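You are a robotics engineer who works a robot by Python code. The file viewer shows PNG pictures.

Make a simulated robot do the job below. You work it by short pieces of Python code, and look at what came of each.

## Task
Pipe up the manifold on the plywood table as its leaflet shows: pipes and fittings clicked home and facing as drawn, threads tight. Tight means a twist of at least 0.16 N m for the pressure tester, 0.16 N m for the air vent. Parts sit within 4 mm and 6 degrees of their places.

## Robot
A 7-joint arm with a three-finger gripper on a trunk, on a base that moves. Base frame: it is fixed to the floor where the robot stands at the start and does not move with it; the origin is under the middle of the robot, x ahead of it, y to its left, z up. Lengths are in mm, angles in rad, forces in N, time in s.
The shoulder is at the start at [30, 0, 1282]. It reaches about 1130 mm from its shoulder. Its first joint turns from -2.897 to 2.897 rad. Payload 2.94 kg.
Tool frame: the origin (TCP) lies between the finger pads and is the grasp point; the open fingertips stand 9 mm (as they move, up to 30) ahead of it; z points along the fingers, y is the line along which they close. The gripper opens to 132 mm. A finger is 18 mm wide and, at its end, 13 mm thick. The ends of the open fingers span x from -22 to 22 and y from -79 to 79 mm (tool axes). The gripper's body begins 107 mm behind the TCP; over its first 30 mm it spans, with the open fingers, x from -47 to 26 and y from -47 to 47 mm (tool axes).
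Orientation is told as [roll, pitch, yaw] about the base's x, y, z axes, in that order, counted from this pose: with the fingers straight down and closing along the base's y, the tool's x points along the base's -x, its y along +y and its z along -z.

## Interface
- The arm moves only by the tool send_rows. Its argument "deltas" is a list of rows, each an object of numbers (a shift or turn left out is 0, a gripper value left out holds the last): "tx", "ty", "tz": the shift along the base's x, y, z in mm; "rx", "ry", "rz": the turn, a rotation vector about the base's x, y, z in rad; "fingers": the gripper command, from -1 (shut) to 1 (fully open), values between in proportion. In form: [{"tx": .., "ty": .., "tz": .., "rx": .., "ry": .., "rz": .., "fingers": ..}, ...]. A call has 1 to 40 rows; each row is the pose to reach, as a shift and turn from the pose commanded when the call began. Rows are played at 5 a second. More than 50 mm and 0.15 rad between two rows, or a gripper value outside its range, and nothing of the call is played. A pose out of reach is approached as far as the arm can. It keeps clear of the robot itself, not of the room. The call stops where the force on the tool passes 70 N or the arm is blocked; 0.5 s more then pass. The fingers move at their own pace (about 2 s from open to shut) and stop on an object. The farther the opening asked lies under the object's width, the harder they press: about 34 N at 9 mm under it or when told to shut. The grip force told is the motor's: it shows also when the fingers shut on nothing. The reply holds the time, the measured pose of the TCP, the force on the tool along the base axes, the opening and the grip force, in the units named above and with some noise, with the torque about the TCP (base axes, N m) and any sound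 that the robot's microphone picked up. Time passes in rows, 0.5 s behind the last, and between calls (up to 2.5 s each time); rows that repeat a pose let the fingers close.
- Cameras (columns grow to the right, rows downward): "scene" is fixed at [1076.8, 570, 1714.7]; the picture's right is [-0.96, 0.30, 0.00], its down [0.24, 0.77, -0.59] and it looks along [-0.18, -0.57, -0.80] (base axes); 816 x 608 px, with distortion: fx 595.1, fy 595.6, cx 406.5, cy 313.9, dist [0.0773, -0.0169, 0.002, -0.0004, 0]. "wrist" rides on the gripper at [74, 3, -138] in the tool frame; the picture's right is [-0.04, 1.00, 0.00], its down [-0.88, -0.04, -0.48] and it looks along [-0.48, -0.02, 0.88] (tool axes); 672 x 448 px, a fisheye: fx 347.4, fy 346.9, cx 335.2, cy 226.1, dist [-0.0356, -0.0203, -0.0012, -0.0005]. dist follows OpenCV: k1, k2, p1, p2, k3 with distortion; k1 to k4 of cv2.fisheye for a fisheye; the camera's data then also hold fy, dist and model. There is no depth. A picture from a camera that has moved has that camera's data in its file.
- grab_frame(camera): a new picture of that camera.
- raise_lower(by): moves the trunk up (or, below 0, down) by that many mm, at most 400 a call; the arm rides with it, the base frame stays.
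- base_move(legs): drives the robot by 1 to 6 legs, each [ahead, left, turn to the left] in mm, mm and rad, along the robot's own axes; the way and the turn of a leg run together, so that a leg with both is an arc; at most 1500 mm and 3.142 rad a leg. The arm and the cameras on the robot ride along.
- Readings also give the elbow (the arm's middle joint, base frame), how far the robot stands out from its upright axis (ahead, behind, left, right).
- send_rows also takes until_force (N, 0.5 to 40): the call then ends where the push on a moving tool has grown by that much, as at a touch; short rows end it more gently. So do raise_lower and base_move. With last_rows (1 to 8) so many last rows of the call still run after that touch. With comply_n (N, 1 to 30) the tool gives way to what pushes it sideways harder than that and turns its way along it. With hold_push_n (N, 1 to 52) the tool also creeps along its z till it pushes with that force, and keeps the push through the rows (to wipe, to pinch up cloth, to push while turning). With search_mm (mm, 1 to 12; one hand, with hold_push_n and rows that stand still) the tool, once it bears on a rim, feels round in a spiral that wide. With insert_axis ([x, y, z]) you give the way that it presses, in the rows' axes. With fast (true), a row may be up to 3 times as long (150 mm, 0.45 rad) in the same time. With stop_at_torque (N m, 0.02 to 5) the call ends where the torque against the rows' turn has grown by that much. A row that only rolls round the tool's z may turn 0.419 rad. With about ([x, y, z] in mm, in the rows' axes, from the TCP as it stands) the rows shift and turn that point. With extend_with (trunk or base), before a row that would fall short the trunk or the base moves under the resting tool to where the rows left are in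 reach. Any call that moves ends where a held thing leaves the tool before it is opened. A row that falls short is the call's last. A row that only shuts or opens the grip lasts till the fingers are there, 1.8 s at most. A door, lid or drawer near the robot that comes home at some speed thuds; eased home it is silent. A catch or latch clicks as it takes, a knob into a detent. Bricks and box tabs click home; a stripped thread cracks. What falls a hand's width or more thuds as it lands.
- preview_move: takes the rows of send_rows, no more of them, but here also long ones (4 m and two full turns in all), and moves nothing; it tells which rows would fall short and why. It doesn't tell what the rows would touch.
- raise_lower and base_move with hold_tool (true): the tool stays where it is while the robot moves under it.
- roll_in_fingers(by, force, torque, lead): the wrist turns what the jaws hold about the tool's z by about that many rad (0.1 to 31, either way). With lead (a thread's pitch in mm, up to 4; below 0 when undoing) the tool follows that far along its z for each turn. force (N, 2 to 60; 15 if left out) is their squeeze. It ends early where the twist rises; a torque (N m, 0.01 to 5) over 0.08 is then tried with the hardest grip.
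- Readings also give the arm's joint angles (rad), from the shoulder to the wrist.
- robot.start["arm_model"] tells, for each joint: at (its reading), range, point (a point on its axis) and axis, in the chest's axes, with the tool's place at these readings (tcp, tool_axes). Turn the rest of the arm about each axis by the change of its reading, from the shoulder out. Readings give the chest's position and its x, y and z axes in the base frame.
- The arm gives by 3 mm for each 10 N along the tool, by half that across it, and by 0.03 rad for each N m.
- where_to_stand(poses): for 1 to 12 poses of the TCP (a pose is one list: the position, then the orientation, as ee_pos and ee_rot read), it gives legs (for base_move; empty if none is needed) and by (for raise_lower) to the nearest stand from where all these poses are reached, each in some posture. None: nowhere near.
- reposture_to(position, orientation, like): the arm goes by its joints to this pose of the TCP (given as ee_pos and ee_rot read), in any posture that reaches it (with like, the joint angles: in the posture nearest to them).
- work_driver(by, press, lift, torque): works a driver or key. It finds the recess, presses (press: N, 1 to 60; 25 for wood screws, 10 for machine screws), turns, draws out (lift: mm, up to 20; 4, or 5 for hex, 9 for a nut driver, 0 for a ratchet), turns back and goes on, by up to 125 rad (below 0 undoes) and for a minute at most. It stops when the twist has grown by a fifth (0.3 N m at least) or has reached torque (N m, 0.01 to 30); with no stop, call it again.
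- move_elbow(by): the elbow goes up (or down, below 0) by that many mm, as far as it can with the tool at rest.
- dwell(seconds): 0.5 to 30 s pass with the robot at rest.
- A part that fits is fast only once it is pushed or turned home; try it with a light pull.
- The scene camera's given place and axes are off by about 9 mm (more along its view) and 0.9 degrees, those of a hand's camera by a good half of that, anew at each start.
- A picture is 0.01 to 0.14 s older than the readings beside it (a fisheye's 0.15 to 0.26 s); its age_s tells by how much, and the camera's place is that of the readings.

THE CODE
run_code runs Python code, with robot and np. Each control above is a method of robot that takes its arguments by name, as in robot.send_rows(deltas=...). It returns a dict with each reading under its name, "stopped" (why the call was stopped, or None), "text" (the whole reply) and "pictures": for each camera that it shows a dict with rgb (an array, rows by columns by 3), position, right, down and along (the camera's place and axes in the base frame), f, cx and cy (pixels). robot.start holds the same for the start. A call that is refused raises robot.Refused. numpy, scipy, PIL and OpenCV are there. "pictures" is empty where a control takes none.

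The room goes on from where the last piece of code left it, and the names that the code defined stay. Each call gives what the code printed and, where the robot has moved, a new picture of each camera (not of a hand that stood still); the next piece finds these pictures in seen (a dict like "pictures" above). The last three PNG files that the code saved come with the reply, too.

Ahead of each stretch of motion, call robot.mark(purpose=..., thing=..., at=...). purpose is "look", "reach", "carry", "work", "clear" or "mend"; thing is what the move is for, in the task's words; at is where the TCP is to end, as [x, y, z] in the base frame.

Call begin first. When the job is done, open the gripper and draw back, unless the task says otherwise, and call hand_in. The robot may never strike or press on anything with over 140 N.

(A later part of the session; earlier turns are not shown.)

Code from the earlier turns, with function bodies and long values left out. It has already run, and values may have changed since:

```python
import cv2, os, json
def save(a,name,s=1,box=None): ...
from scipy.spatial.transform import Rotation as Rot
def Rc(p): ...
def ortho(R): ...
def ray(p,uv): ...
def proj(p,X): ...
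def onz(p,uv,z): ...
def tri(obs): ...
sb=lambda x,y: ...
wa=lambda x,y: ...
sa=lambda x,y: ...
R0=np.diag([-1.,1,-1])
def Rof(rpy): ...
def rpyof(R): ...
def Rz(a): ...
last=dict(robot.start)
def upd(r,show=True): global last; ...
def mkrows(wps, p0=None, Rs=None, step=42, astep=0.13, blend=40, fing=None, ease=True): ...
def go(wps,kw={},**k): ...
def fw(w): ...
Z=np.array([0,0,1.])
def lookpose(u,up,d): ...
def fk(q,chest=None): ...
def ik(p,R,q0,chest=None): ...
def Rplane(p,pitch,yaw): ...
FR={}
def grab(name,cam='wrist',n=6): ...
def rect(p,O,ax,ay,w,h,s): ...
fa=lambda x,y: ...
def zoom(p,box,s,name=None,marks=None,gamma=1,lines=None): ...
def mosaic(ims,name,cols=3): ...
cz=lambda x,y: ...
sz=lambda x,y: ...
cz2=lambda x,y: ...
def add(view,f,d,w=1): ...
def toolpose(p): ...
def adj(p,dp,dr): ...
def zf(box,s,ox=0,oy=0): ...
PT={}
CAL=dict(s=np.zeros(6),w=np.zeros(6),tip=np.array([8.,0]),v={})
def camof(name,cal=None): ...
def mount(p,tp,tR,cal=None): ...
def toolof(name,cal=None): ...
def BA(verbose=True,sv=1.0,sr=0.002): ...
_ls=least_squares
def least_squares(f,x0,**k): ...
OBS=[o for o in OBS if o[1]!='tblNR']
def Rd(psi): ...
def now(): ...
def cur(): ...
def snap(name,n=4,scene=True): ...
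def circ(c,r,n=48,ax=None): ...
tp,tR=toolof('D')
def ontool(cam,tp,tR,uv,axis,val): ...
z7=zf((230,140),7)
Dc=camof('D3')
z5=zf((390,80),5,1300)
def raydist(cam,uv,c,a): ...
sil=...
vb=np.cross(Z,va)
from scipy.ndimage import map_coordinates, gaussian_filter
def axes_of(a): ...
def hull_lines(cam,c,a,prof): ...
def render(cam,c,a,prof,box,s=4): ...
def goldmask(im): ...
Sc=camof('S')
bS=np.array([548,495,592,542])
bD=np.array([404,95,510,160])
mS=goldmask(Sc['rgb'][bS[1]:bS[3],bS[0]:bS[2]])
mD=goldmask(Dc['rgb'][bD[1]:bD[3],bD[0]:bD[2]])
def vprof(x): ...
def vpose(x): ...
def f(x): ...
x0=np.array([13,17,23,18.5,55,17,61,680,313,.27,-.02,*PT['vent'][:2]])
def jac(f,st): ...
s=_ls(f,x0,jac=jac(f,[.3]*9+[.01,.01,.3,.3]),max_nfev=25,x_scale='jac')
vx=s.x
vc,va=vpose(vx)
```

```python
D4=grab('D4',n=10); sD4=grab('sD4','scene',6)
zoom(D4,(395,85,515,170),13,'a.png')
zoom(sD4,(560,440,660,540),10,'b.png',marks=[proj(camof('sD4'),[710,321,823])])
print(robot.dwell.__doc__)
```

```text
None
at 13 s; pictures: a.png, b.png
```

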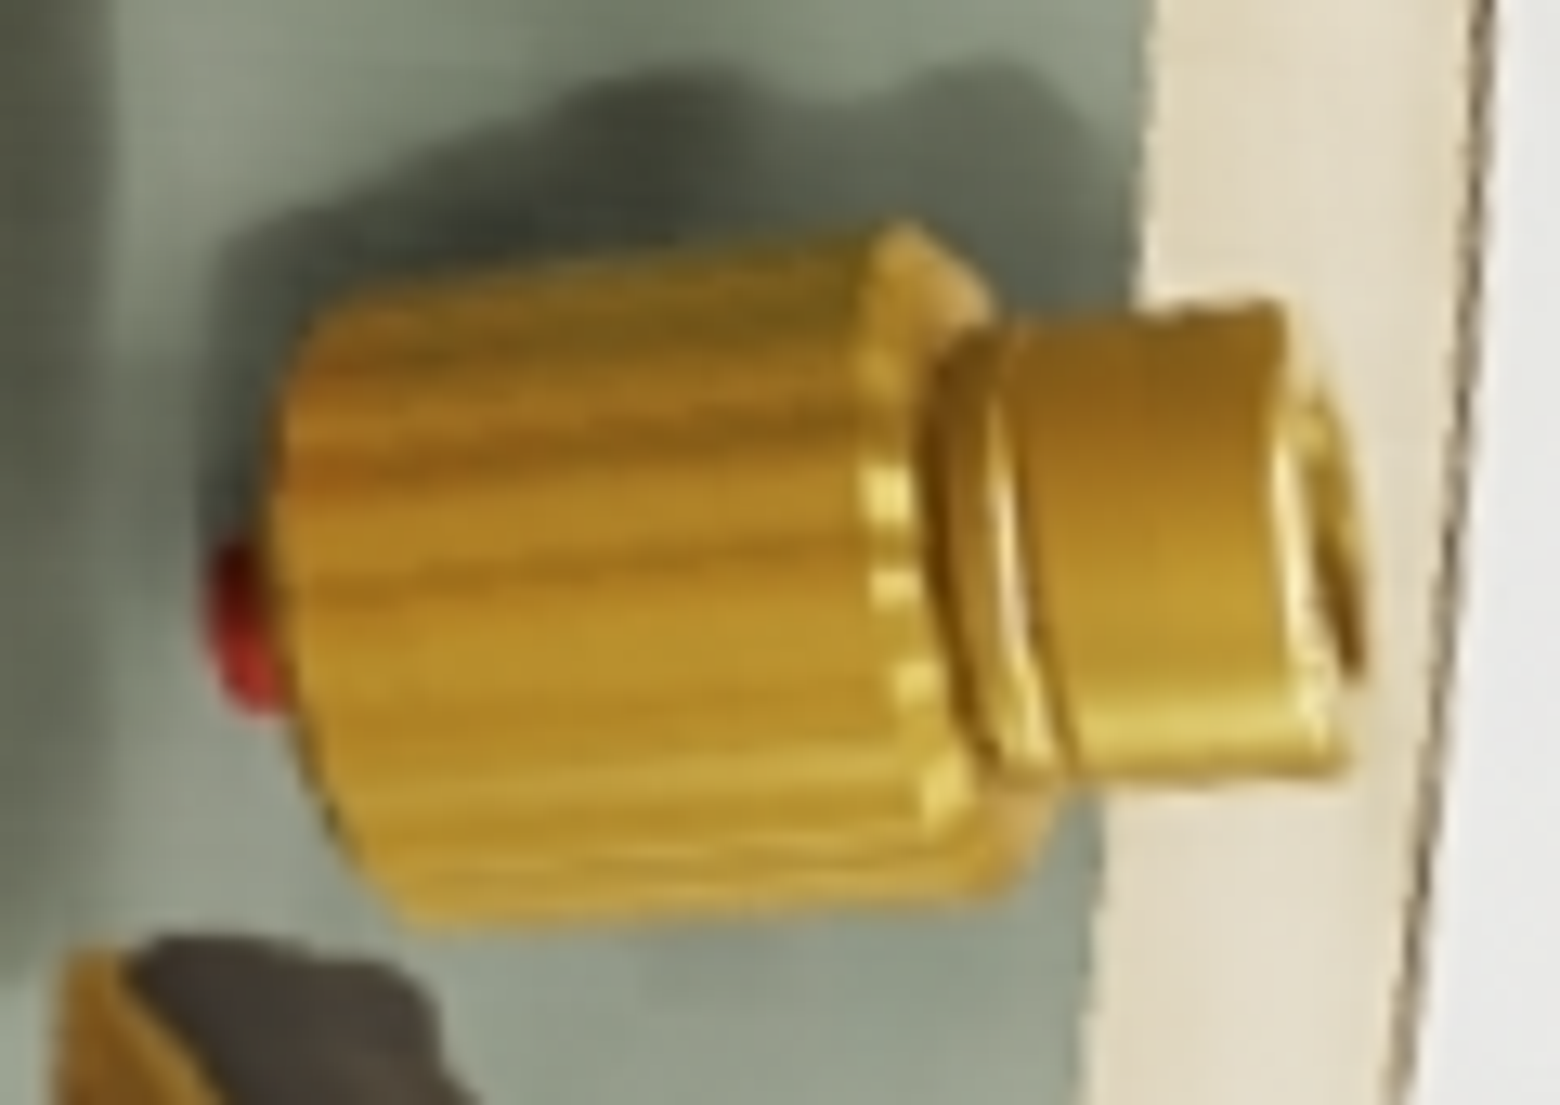

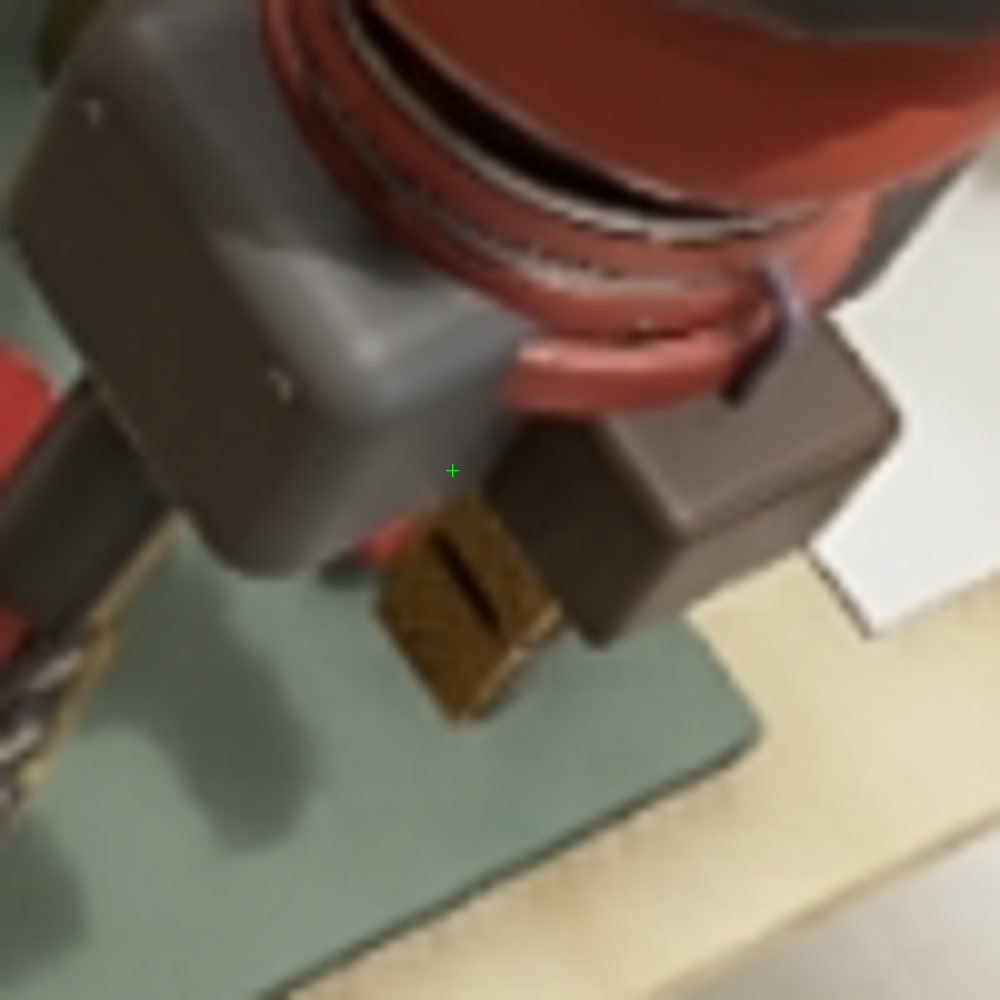

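```python
CAL['v']['D4']=CAL['v']['D']; Dc=camof('D4'); Cc=camof('C'); Sc=camof('S')
z13=zf((395,85),13); z12=zf((540,490),12,910)
def cdist(cam,uvs,c,a,r):
    P=proj(cam,circ(c,r,180,axes_of(a))); out=[]
    for uv in uvs:
        uv=np.array(uv); d=P[1:]-P[:-1]; t=np.clip(((uv-P[:-1])*d).sum(1)/(d*d).sum(1),0,1)
        e=uv-(P[:-1]+d*t[:,None]); i=np.argmin((e*e).sum(1)); out.append((e[i,0]*d[i,1]-e[i,1]*d[i,0])/np.linalg.norm(d[i]))
    return out
top=[z13(*p) for p in [(335,305),(290,370),(272,470),(278,600),(305,740),(350,850),(405,915)]]
sh=[z13(*p) for p in [(900,222),(865,290),(855,400),(860,500),(872,600),(895,700),(925,810),(975,895),(985,290),(1055,820)]]
nut=[z13(*p) for p in [(1280,303),(1272,400),(1270,500),(1280,620),(1300,720),(1335,772),(1340,420),(1365,530),(1372,650),(1360,750)]]
pip=[z13(*p) for p in [(208,590),(215,660),(250,712),(235,545)]]
sTop=[z12(*p) for p in [(1150,260),(1170,195),(1260,168),(1350,195),(1415,270),(1425,360),(1400,420),(1340,450),(1260,432),(1185,370),(1158,310)]]
cTop=[cz(*p) for p in [(1328,520),(1340,560),(1395,592),(1450,570),(1470,520),(1450,470)]]
def vp(x): return x[:3],np.array([np.cos(x[3])*np.cos(x[4]),np.sin(x[3])*np.cos(x[4]),np.sin(x[4])])
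def f(x):
    c,a=vp(x); rn,hs_,rs,ht,rt,hp,rp=x[5:12]; c0=np.r_[x[12:14],805.5]
    return np.r_[cdist(Dc,top,c+a*ht,a,rt),cdist(Dc,sh,c+a*hs_,a,rs),cdist(Dc,nut,c,a,rn),cdist(Dc,pip,c+a*hp,a,rp),
      cdist(Sc,sTop,c0+Z*ht,Z,rt),cdist(Cc,cTop,c0+Z*ht,Z,rt),2*(proj(Sc,c0+Z*hp)-sz(1135,982)),2*(proj(Cc,c0+Z*hp)-cz(1399,530)),(rs-rt)*1,(rp-4.5)]
s=_ls(f,[690,315,850,.27,-.55,12,22,17,52,17,61,4.5,790,353]); vx=s.x; print(vx,np.abs(s.fun).max(),s.fun.std(),np.sqrt(np.diag(np.linalg.inv(s.jac.T@s.jac)))*s.fun.std())
vc,va=vp(vx); print(vc,va,'rim low',circ(vc+va*vx[8],vx[9],ax=axes_of(va))[:,2].min(),'pip low',circ(vc+va*vx[10],vx[11],ax=axes_of(va))[:,2].min())
L=lambda cam:[proj(cam,circ(vc+va*h,r,64,axes_of(va))) for h,r in ((0,vx[5]),(vx[6],vx[7]),(vx[8],vx[9]),(vx[10],vx[11]))]
mosaic([zoom(Dc,(395,85,515,170),8,lines=L(Dc)),zoom(camof('sD4'),(570,450,640,520),10,lines=L(camof('sD4')))],'a.png',2)
```

```text
[691.49 310.4  845.03   0.44  -0.61  12.15  19.4   17.89  52.15  16.86
  61.66   4.74 790.22 354.05] 1.4274719839411583 0.502458511154073 [0.86 0.29 1.68 0.01 0.01 0.31 0.24 0.28 0.48 0.15 0.49 0.26 0.17 0.16]
[691.49 310.4  845.03] [ 0.74  0.35 -0.57] rim low 801.5150147088032 pip low 806.0412035159835
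at 13 s; pictures: a.png
```

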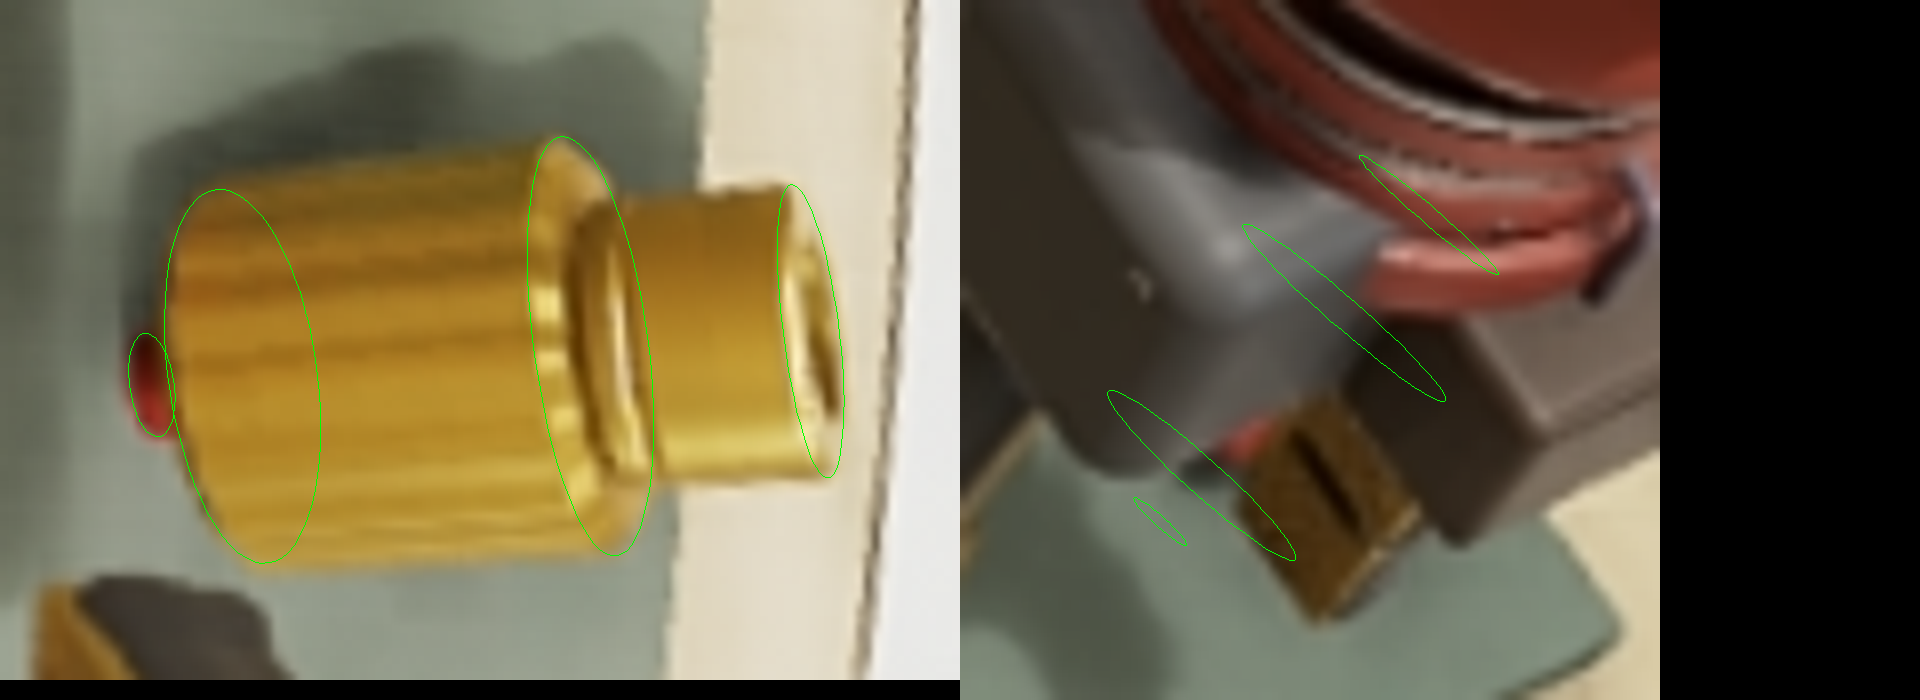

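```python
robot.mark(purpose='mend',thing='air vent',at=[792,354,924])
r=upd(robot.dwell(seconds=1.0)); print(r['text'])
E=snap('E',6)
zoom(E,(330,0,660,220),5,'a.png'); zoom(FR['sE'],(540,400,700,560),7,'b.png')
```

```text
t 14.5 pos [791.2, 353.6, 923.8] rot [0.004, 0.003, 1.719] F [0.3, 0.3, 0.1] T [-0.02, 0.04, 0.01] w 60.2 ff 0.0 stopped: None
   extra {'mean force': [-0.32, 0.17, 0.16]}
time: 14.5
ee_pos: [791.2, 353.6, 923.8]
ee_rot: [0.004, 0.003, 1.719]
force: [0.3, 0.3, 0.1]
mean force: [-0.32, 0.17, 0.16]
torque: [-0.02, 0.04, 0.01]
width: 60.2
finger_force: 0.0
joint angles: [-0.572, 0.768, 0.337, 1.414, -0.002, 0.621, -1.147]
elbow: [557.5, 201.0, 1508.3]
trunk travel left (down, up): [-348.0, 192.0]
robot x, y, heading: [208.5, -2.3, -0.003]
stands out: [647.0, 284.0, 419.0, 270.0]
chest position: [215.4, 5.7, 1283.6]
chest axes: [[1.0, -0.0023, -0.0052], [0.0022, 1.0, -0.0039], [0.0053, 0.0039, 1.0]]
E tool [792.11 354.17 923.97] [0.0041, 0.003, 1.7202]
at 14 s; pictures: scene, wrist, a.png, b.png
```

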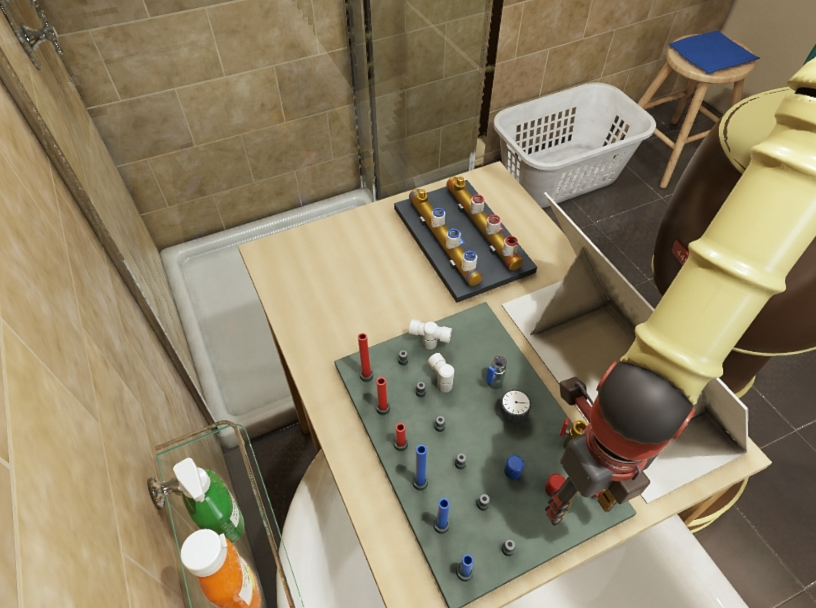

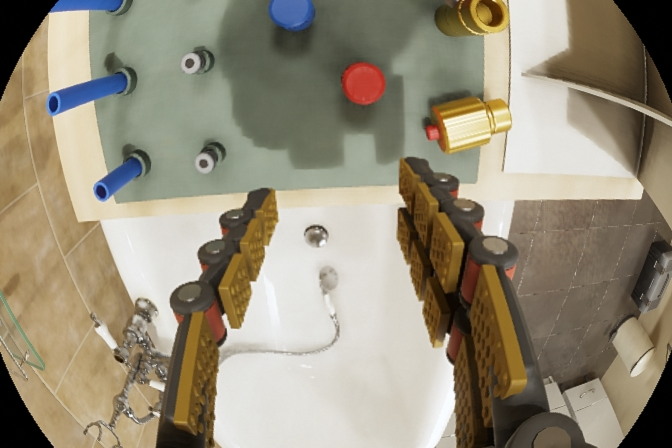

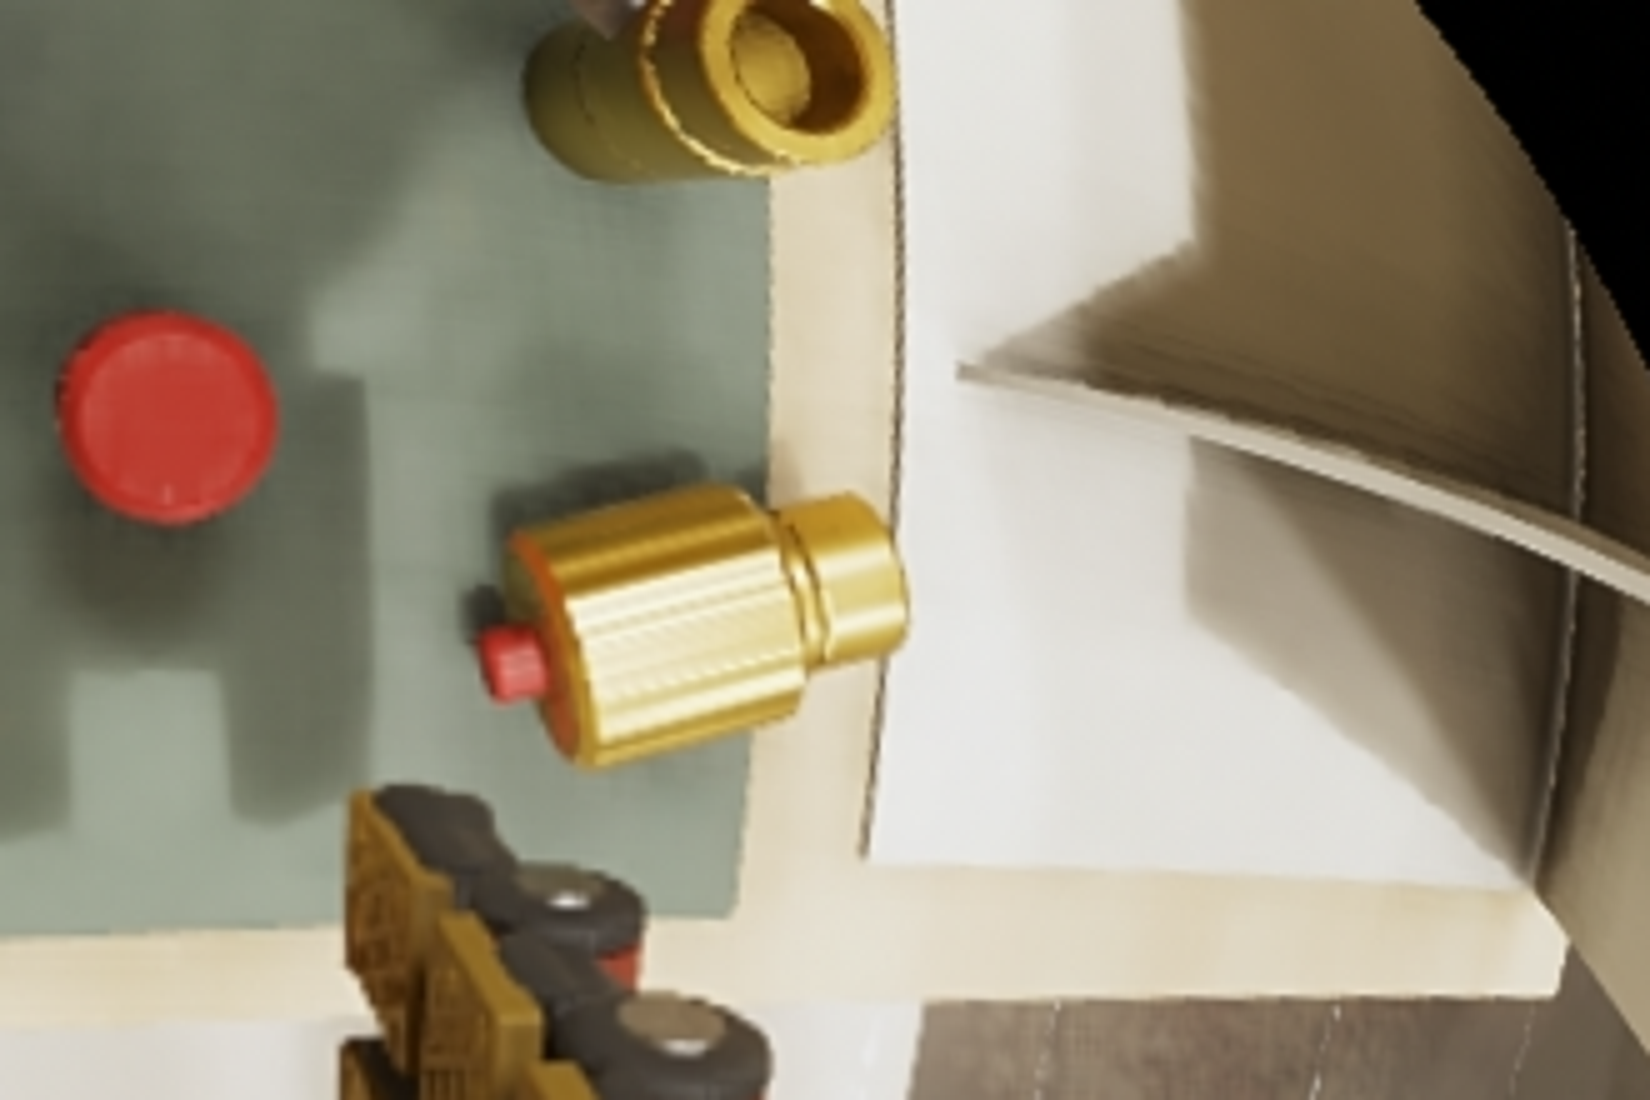

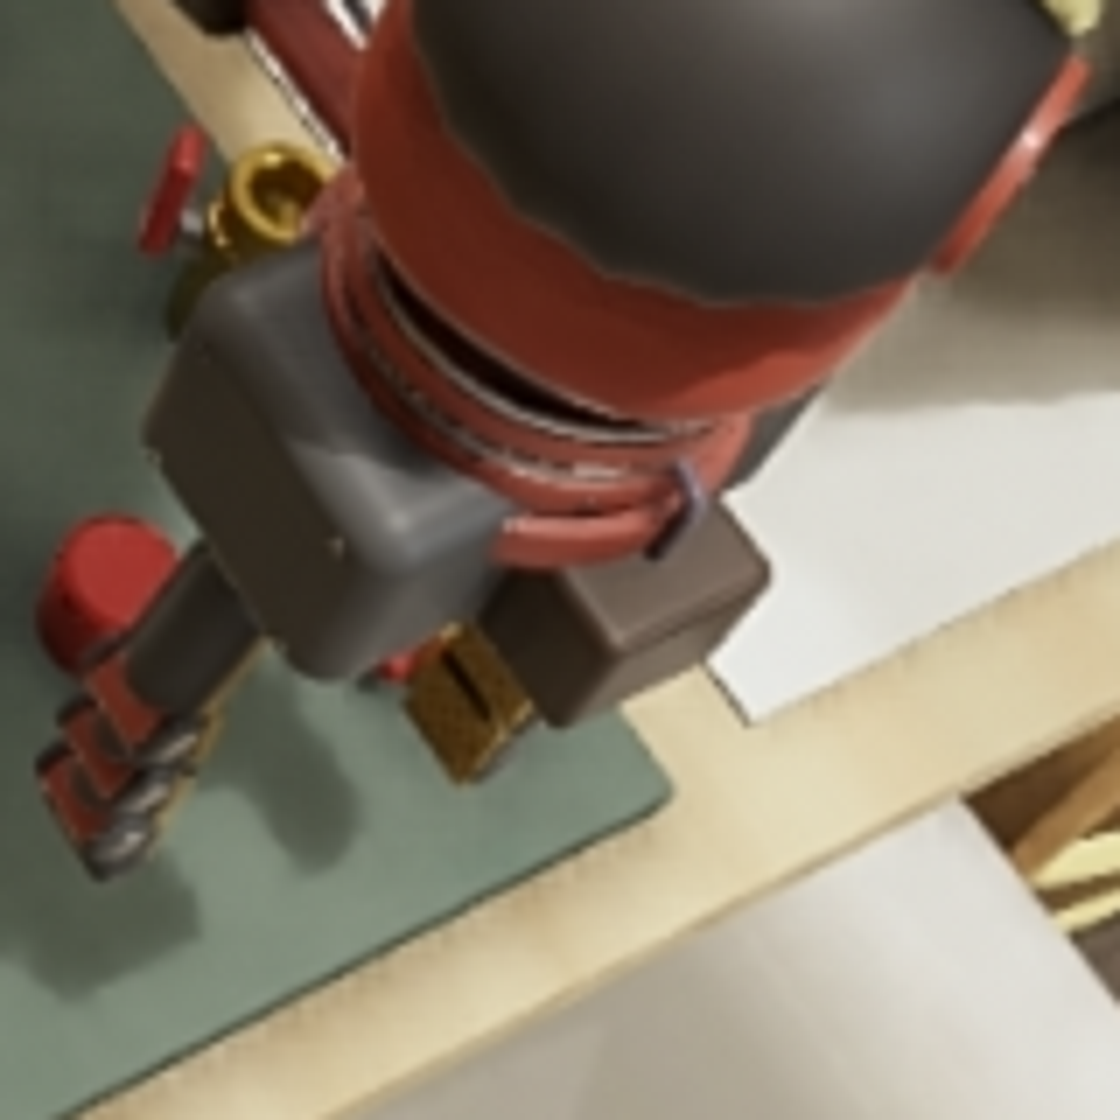

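```python
def blob(cam,uv,r=4,dark=True):
    # centroid of a dark hole near uv
    g=cam['rgb'].astype(float).mean(2); u,v=uv
    for it in range(3):
        ys,xs=np.mgrid[int(v)-r-1:int(v)+r+3,int(u)-r-1:int(u)+r+3]; m=np.hypot(xs-u,ys-v)<=r
        G=g[ys,xs]; hi_=np.percentile(G[m],85); lo_=G[m].min(); w=np.clip((hi_-G)/(hi_-lo_)-.3,0,.5)*m
        u,v=(w*xs).sum()/w.sum(),(w*ys).sum()/w.sum()
    return np.array([u,v])
oldD=[o for o in OBS if o[0]=='D']; OBS=[o for o in OBS if o[0]!='D']
gD=cv2.cvtColor(FR['D4']['rgb'],cv2.COLOR_RGB2GRAY); gE=cv2.cvtColor(FR['E']['rgb'],cv2.COLOR_RGB2GRAY)
pts=np.array([o[2] for o in oldD],np.float32).reshape(-1,1,2)
new,st,err=cv2.calcOpticalFlowPyrLK(gD,gE,pts,None,winSize=(35,35),maxLevel=1)
print((new-pts)[:,0])
for o,n in zip(oldD,new[:,0]): OBS.append(('E',o[1],n.astype(float),1))
BA(False); Ec=camof('E')
zoom(Ec,(415,85,525,165),13,'a.png')
```

```text
[[0.1  0.65]
 [0.13 0.7 ]
 [0.14 0.78]
 [0.19 0.6 ]
 [0.1  0.88]
 [0.33 0.83]
 [0.26 0.2 ]
 [0.16 1.25]]
cost 50.40680500970569 scene [-15.58   3.84   7.57] [ 0.64 -0.53 -0.51] wrist [-2.49 -0.33  9.88] [-0.35 -0.14 -0.05] sd [0.55 0.5  1.56] [0.14 0.14 0.11] tip [7.08 0.33]
at 14 s; pictures: a.png
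```

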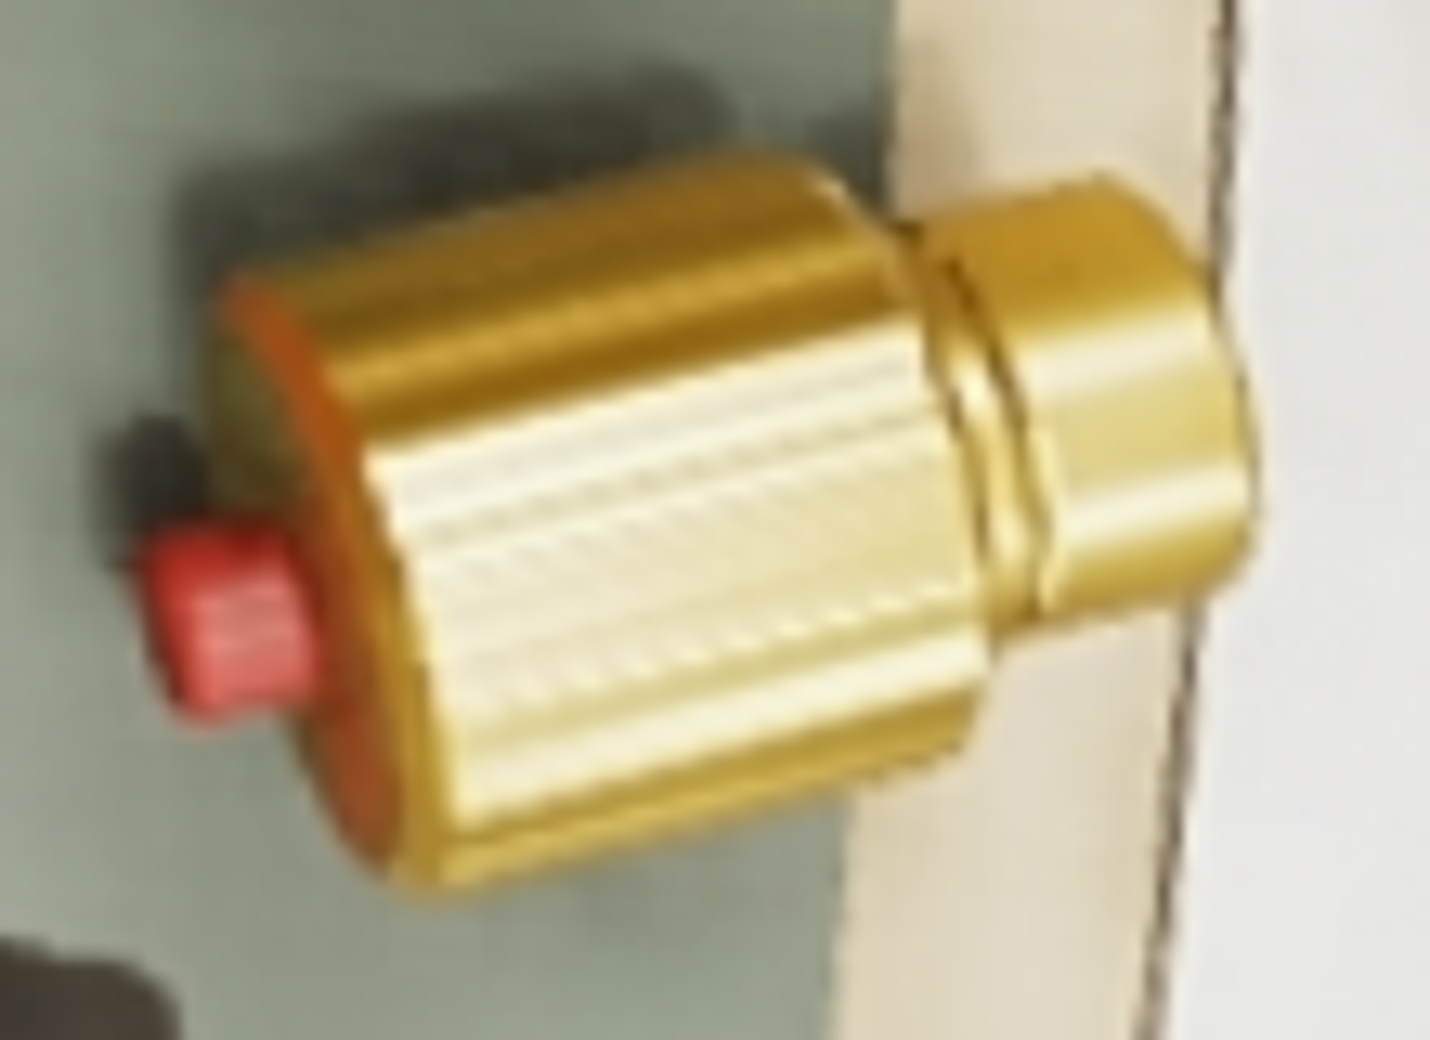

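```python
z13=zf((415,85),13)
top=[z13(*p) for p in [(240,275),(205,350),(215,490),(290,720),(340,840),(420,895),(300,300),(370,450),(420,640),(450,800)]]
sh=[z13(*p) for p in [(760,150),(830,190),(910,300),(955,450),(985,620),(965,735)]]
nut=[z13(*p) for p in [(1110,175),(1180,240),(1235,360),(1258,480),(1240,575)]]
pip=[z13(*p) for p in [(145,560),(160,660),(200,722)]]
def f(x):
    c,a=vp(x); rn,hs_,rs,ht,rt,hp,rp=x[5:12]
    return np.r_[cdist(Ec,top,c+a*ht,a,rt),cdist(Ec,sh,c+a*hs_,a,rs),cdist(Ec,nut,c,a,rn),cdist(Ec,pip,c+a*hp,a,rp),(x[5:12]-vx[5:12])/2,(c[2]+a[2]*40-805.7-rs)/1,x[4]/.05]
s=_ls(f,np.r_[665,305,823,.38,0,vx[5:12]]); vy=s.x; print(vy,s.fun.std()); vc,va=vp(vy)
ah=np.array([np.cos(vy[3]),np.sin(vy[3]),0]); AL=np.radians(30)
Rg=Rz(vy[3])@Rot.from_rotvec([0,AL,0]).as_matrix()@R0; print('tool z',Rg[:,2])
G=vc+va*31; pg=G-Rg[:,2]*((843.5-G[2])/np.cos(AL)); print('G',G,'pg',pg)
qg,e=ik(pg,Rg,last['joint angles'][:6]+[0.2]); print(qg,e)
# vent in the tool frame
def setdown(phi,P,vct,vat):
    # tool pose that stands the vent at P with the tool heading phi
    R=Rot.align_vectors([Z,[-np.sin(phi),np.cos(phi),0]],[vat,[0,1,0]],weights=[100,1])[0].as_matrix()
    return np.array(P)-R@vct,R
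vct=Rg.T@(vc-pg); vat=Rg.T@va
ps,Rsd=setdown(-1.1,[935,-270,797],vct,vat); print(ps,Rsd[:,2],Rsd[:,0],'cam',ps+Rsd@[71,3,-127])
for j5 in (1.5,-1.5): print(ik(ps,Rsd,[.2,.8,.4,1.3,j5,.9,0]))
```

```text
[674.37 297.59 831.74   0.46  -0.04  14.75  16.48  23.84  56.57  19.56
  65.     5.24] 2.251124300074727
tool z [-0.45 -0.22 -0.87]
G [702.12 311.36 830.56] pg [708.81 314.68 843.5 ]
[-0.56  1.09  0.26  1.19  0.06  1.12  0.06] 0.001246189786829685
[ 929.   -258.22  834.97] [ 0.4  -0.79 -0.47] [-0.21  0.42 -0.88] cam [ 865.7  -127.23  831.44]
(array([ 0.09,  1.06,  0.56,  1.21,  1.18, -0.94, -0.33]), np.float64(0.0018507261801988335))
(array([ 0.09,  0.85,  1.11,  0.72, -1.84,  0.89,  2.63]), np.float64(0.004757091091158071))
at 14 s; pictures: none, as the robot has not moved
```

```python
def f(x):
    c,a=vp(x); rn,hs_,rs,ht,rt,hp,rp=x[5:12]
    return np.r_[np.abs(cdist(Ec,top,c+a*ht,a,rt)),np.abs(cdist(Ec,sh,c+a*hs_,a,rs)),np.abs(cdist(Ec,nut,c,a,rn)),np.abs(cdist(Ec,pip,c+a*hp,a,rp)),(x[5:12]-vx[5:12])/.7,(c[2]+a[2]*40-805.7-rs)/1,x[4]/.05]
best=None
for x0_ in (655,660,665):
  for yw in (.3,.4,.5):
    s=_ls(f,np.r_[x0_,318-40*np.sin(yw),823,yw,0,vx[5:12]])
    if best is None or s.cost<best.cost: best=s
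s=best; vy=s.x; print(vy,s.fun.round(1)); vc,va=vp(vy)
L=lambda cam:[proj(cam,circ(vc+va*h,r,64,axes_of(va))) for h,r in ((0,vy[5]),(vy[6],vy[7]),(vy[8],vy[9]),(vy[10],vy[11]))]
mosaic([zoom(Ec,(415,85,525,165),9,lines=L(Ec)),zoom(camof('sE'),(570,450,640,520),10,lines=L(camof('sE')))],'a.png',2)
```

```text
[682.74 298.88 840.21   0.6   -0.45  12.56  18.26  17.89  51.07  17.61
  61.17   4.76] [ 0.6  0.6  0.   0.   0.9  0.2  1.9  0.7  0.5  0.2  0.9  0.5  1.8  1.3
  0.2  0.   2.3  0.2  0.8  0.1  2.4  0.4  0.8  0.6  0.6 -1.6 -0.  -1.5
  1.1 -0.7  0.  -0.8 -9. ]
at 14 s; pictures: a.png
```

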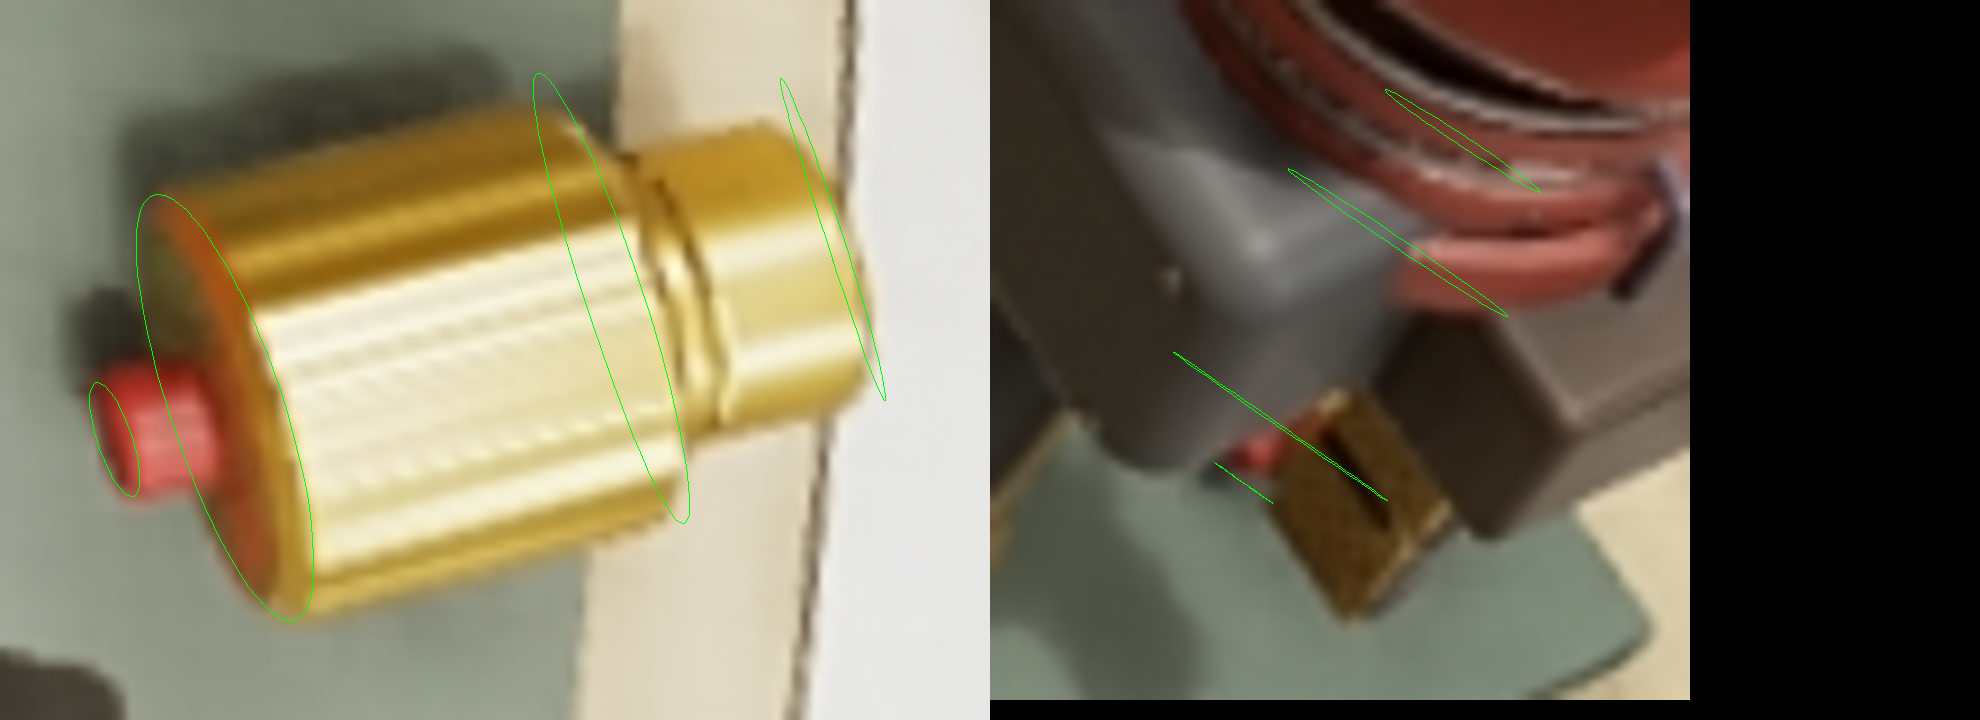

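```python
silb=[z13(*p) for p in [(330,255),(500,208),(680,160),(520,875),(700,828),(900,775)]]
siln=[z13(*p) for p in [(940,212),(1080,178),(1030,640),(1180,603)]]
silp=[z13(*p) for p in [(220,524),(250,712)]]
def f(x):
    c,a=vp(x); rn,hs_,rs,ht,rt,hp,rp=x[5:12]
    return np.r_[[3*(abs(raydist(Ec,uv,c,a))-rs) for uv in silb],[3*(abs(raydist(Ec,uv,c,a))-rn) for uv in siln],[3*(abs(raydist(Ec,uv,c,a))-rp) for uv in silp],
      np.abs(cdist(Ec,top,c+a*ht,a,rt))*.5,np.abs(cdist(Ec,sh[1:-1],c+a*hs_,a,rs))*.5,np.abs(cdist(Ec,nut[1:],c,a,rn))*.5,np.abs(cdist(Ec,pip,c+a*hp,a,rp))*.5,(x[5:12]-vx[5:12])/1,(c[2]+a[2]*40-805.7-rs)/1,x[4]/.05]
s=_ls(f,np.r_[660,300,823,.4,0,vx[5:12]]); vy=s.x; print(vy,s.fun.round(1)); vc,va=vp(vy)
mosaic([zoom(Ec,(415,85,525,165),9,lines=L(Ec)),zoom(camof('sE'),(570,450,640,520),10,lines=L(camof('sE')))],'a.png',2)
```

```text
[672.73 300.27 826.92   0.45  -0.07  11.9   17.1   17.43  54.71  17.86
  63.26   5.04] [-0.4  0.3  0.9 -0.4 -0.3 -0.4 -0.4 -0.   0.3  0.3 -0.4  0.4  0.1  1.2
  1.9  1.7  1.6  0.   0.7  0.8  0.4  0.3  0.9  1.8  2.1  0.7  1.   2.3
  1.3  1.4  0.7  1.1  0.6 -0.2 -2.3 -0.5  2.6  1.   1.6  0.3  0.9 -1.5]
at 14 s; pictures: a.png
```

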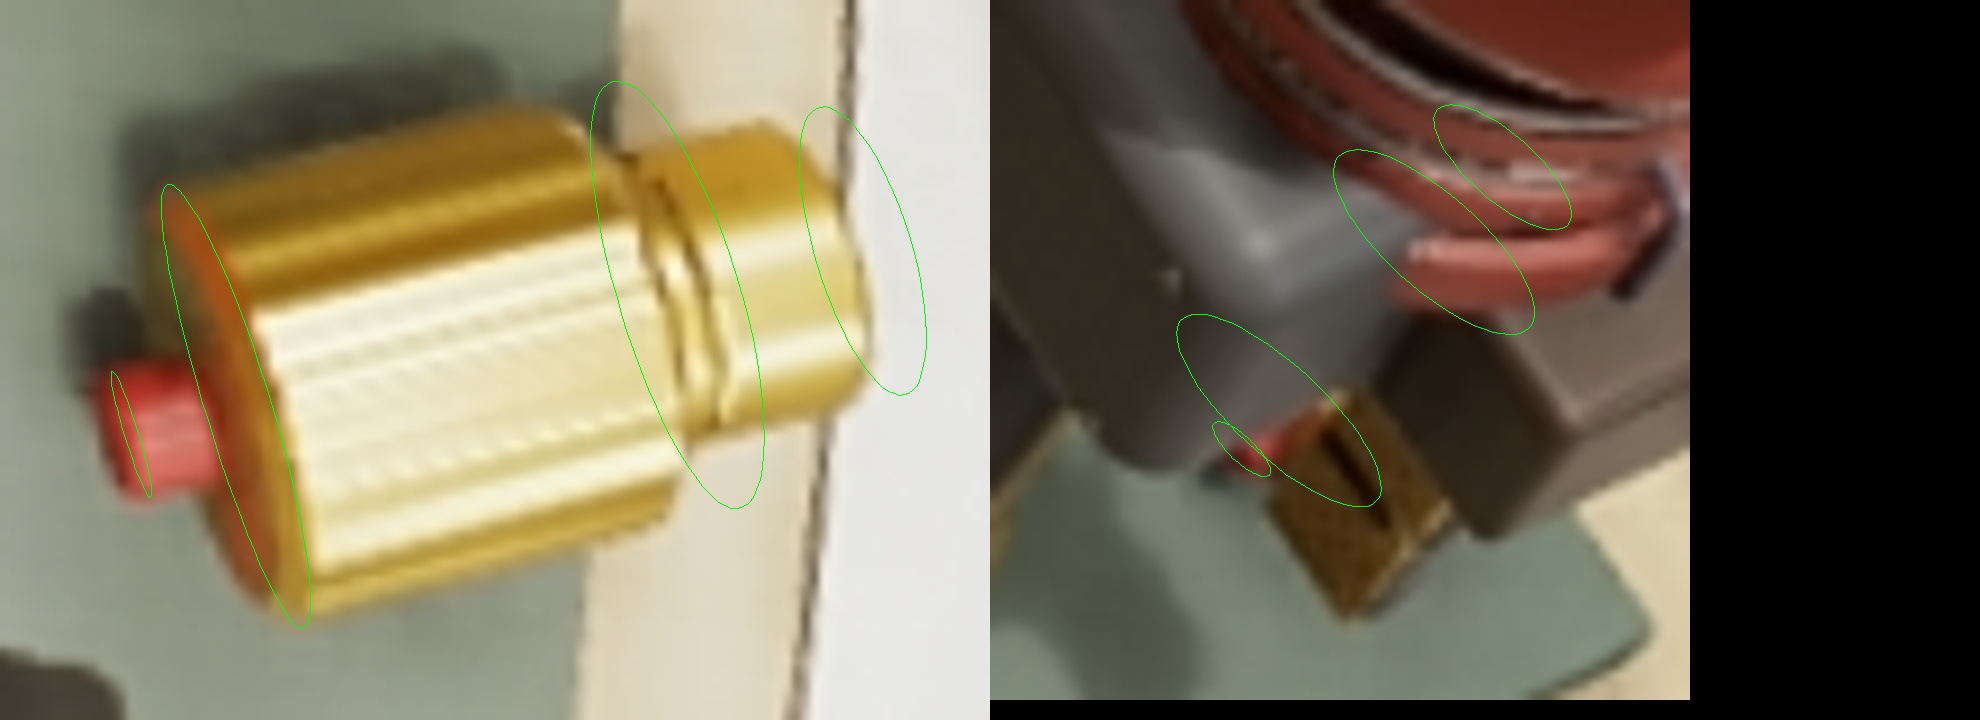

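```python
s=_ls(f,np.r_[vc[:2]+va[:2]*8,822,.43,0.02,vx[5:12]]); vy=s.x; print(vy,s.cost,s.fun.round(1)); vc,va=vp(vy)
mosaic([zoom(Ec,(415,85,525,165),9,lines=L(Ec)),zoom(camof('sE'),(570,450,640,520),10,lines=L(camof('sE')))],'a.png',2)
```

```text
[675.8  303.25 822.14   0.42   0.02  12.11  19.95  17.49  51.67  17.3
  61.56   5.01] 3.2971693902184644 [-0.6  0.3  1.2 -0.6 -0.2 -0.1 -0.5  0.   0.1  0.3 -0.4  0.5  0.2  0.
  0.3  0.1  0.3  0.3  0.9  0.4  0.   0.2  0.2  0.   0.4  0.3  0.1  0.1
  0.   0.1  0.2  0.6  0.6 -0.   0.5 -0.4 -0.5  0.4 -0.1  0.3 -0.1  0.5]
at 14 s; pictures: a.png
```

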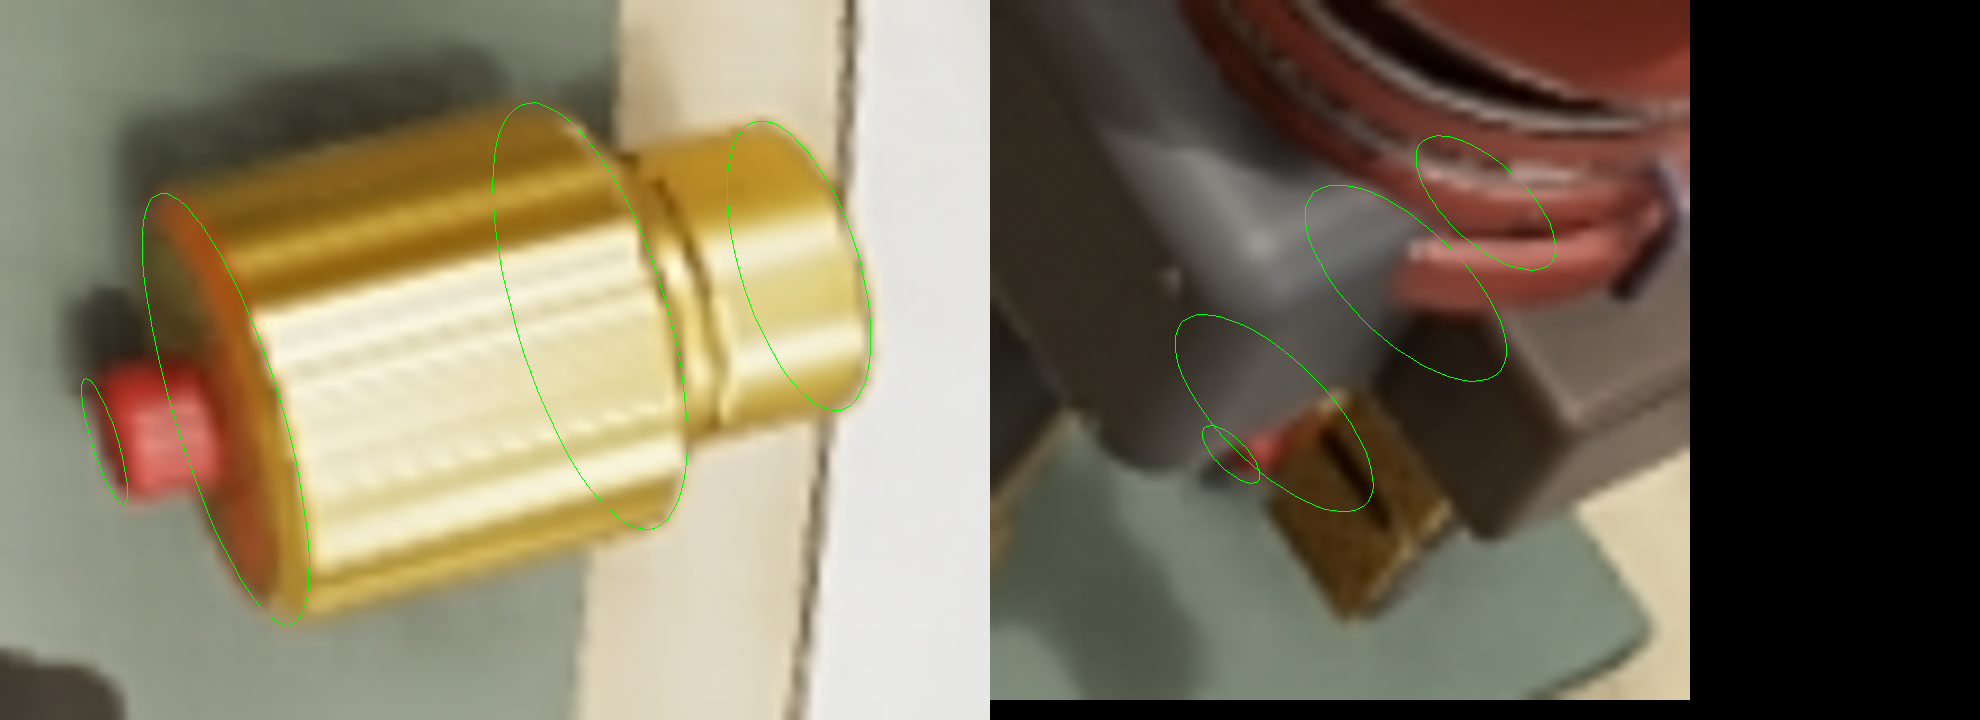

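```python
_mk=mkrows
def mkrows(wps,tail=True,**k):
    rows=_mk(wps,**k)
    if tail and len(rows)>=1:
        # soft landing: one more short step, so that the hand has settled when the picture is taken
        a=rows[-2] if len(rows)>1 else {k_:0 for k_ in rows[-1]}; b=rows[-1]
        m=dict(b)
        for k_ in ('tx','ty','tz','rx','ry','rz'): m[k_]=round(b[k_]-(b[k_]-a.get(k_,0))*.12,4)
        rows=rows[:-1]+[m,b]
    return rows
va=np.array([np.cos(vy[3]),np.sin(vy[3]),0]); vc[2]=823.1
Rg=Rz(vy[3])@Rot.from_rotvec([0,AL,0]).as_matrix()@R0
G=vc+va*31; pg=G-Rg[:,2]*((844-G[2])/np.cos(AL)); pre=pg-Rg[:,2]*58
print(G,pg,pre)
rows=mkrows([(pre,Rg)],astep=.145)
pv=robot.preview_move(deltas=rows)['text']; print(pv)
if pv.startswith('every'):
    robot.mark(purpose='mend',thing='air vent',at=pg.tolist())
    r=upd(robot.send_rows(deltas=rows)); print(r['joint angles'])
    F=snap('F')
    zoom(F,(220,80,450,300),5,'a.png',lines=L(F))
```

```text
[704.11 315.87 823.1 ] [715.13 320.78 844.  ] [741.62 332.59 894.23]
every row is in reach
t 17.5 pos [739.8, 331.3, 893.8] rot [-0.003, 0.517, 0.413] F [-0.3, -1.3, -0.6] T [0.03, 0.01, -0.04] w 59.6 ff 0.1 stopped: None
   extra {"joints allow a turn about the tool's z of": [2.793, -2.967]}
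[-0.559, 1.058, 0.232, 1.136, 0.072, 1.225, 0.099]
F tool [741.79 332.87 894.78] [-0.0029, 0.5172, 0.4152]
at 18 s; pictures: scene, wrist, a.png
```

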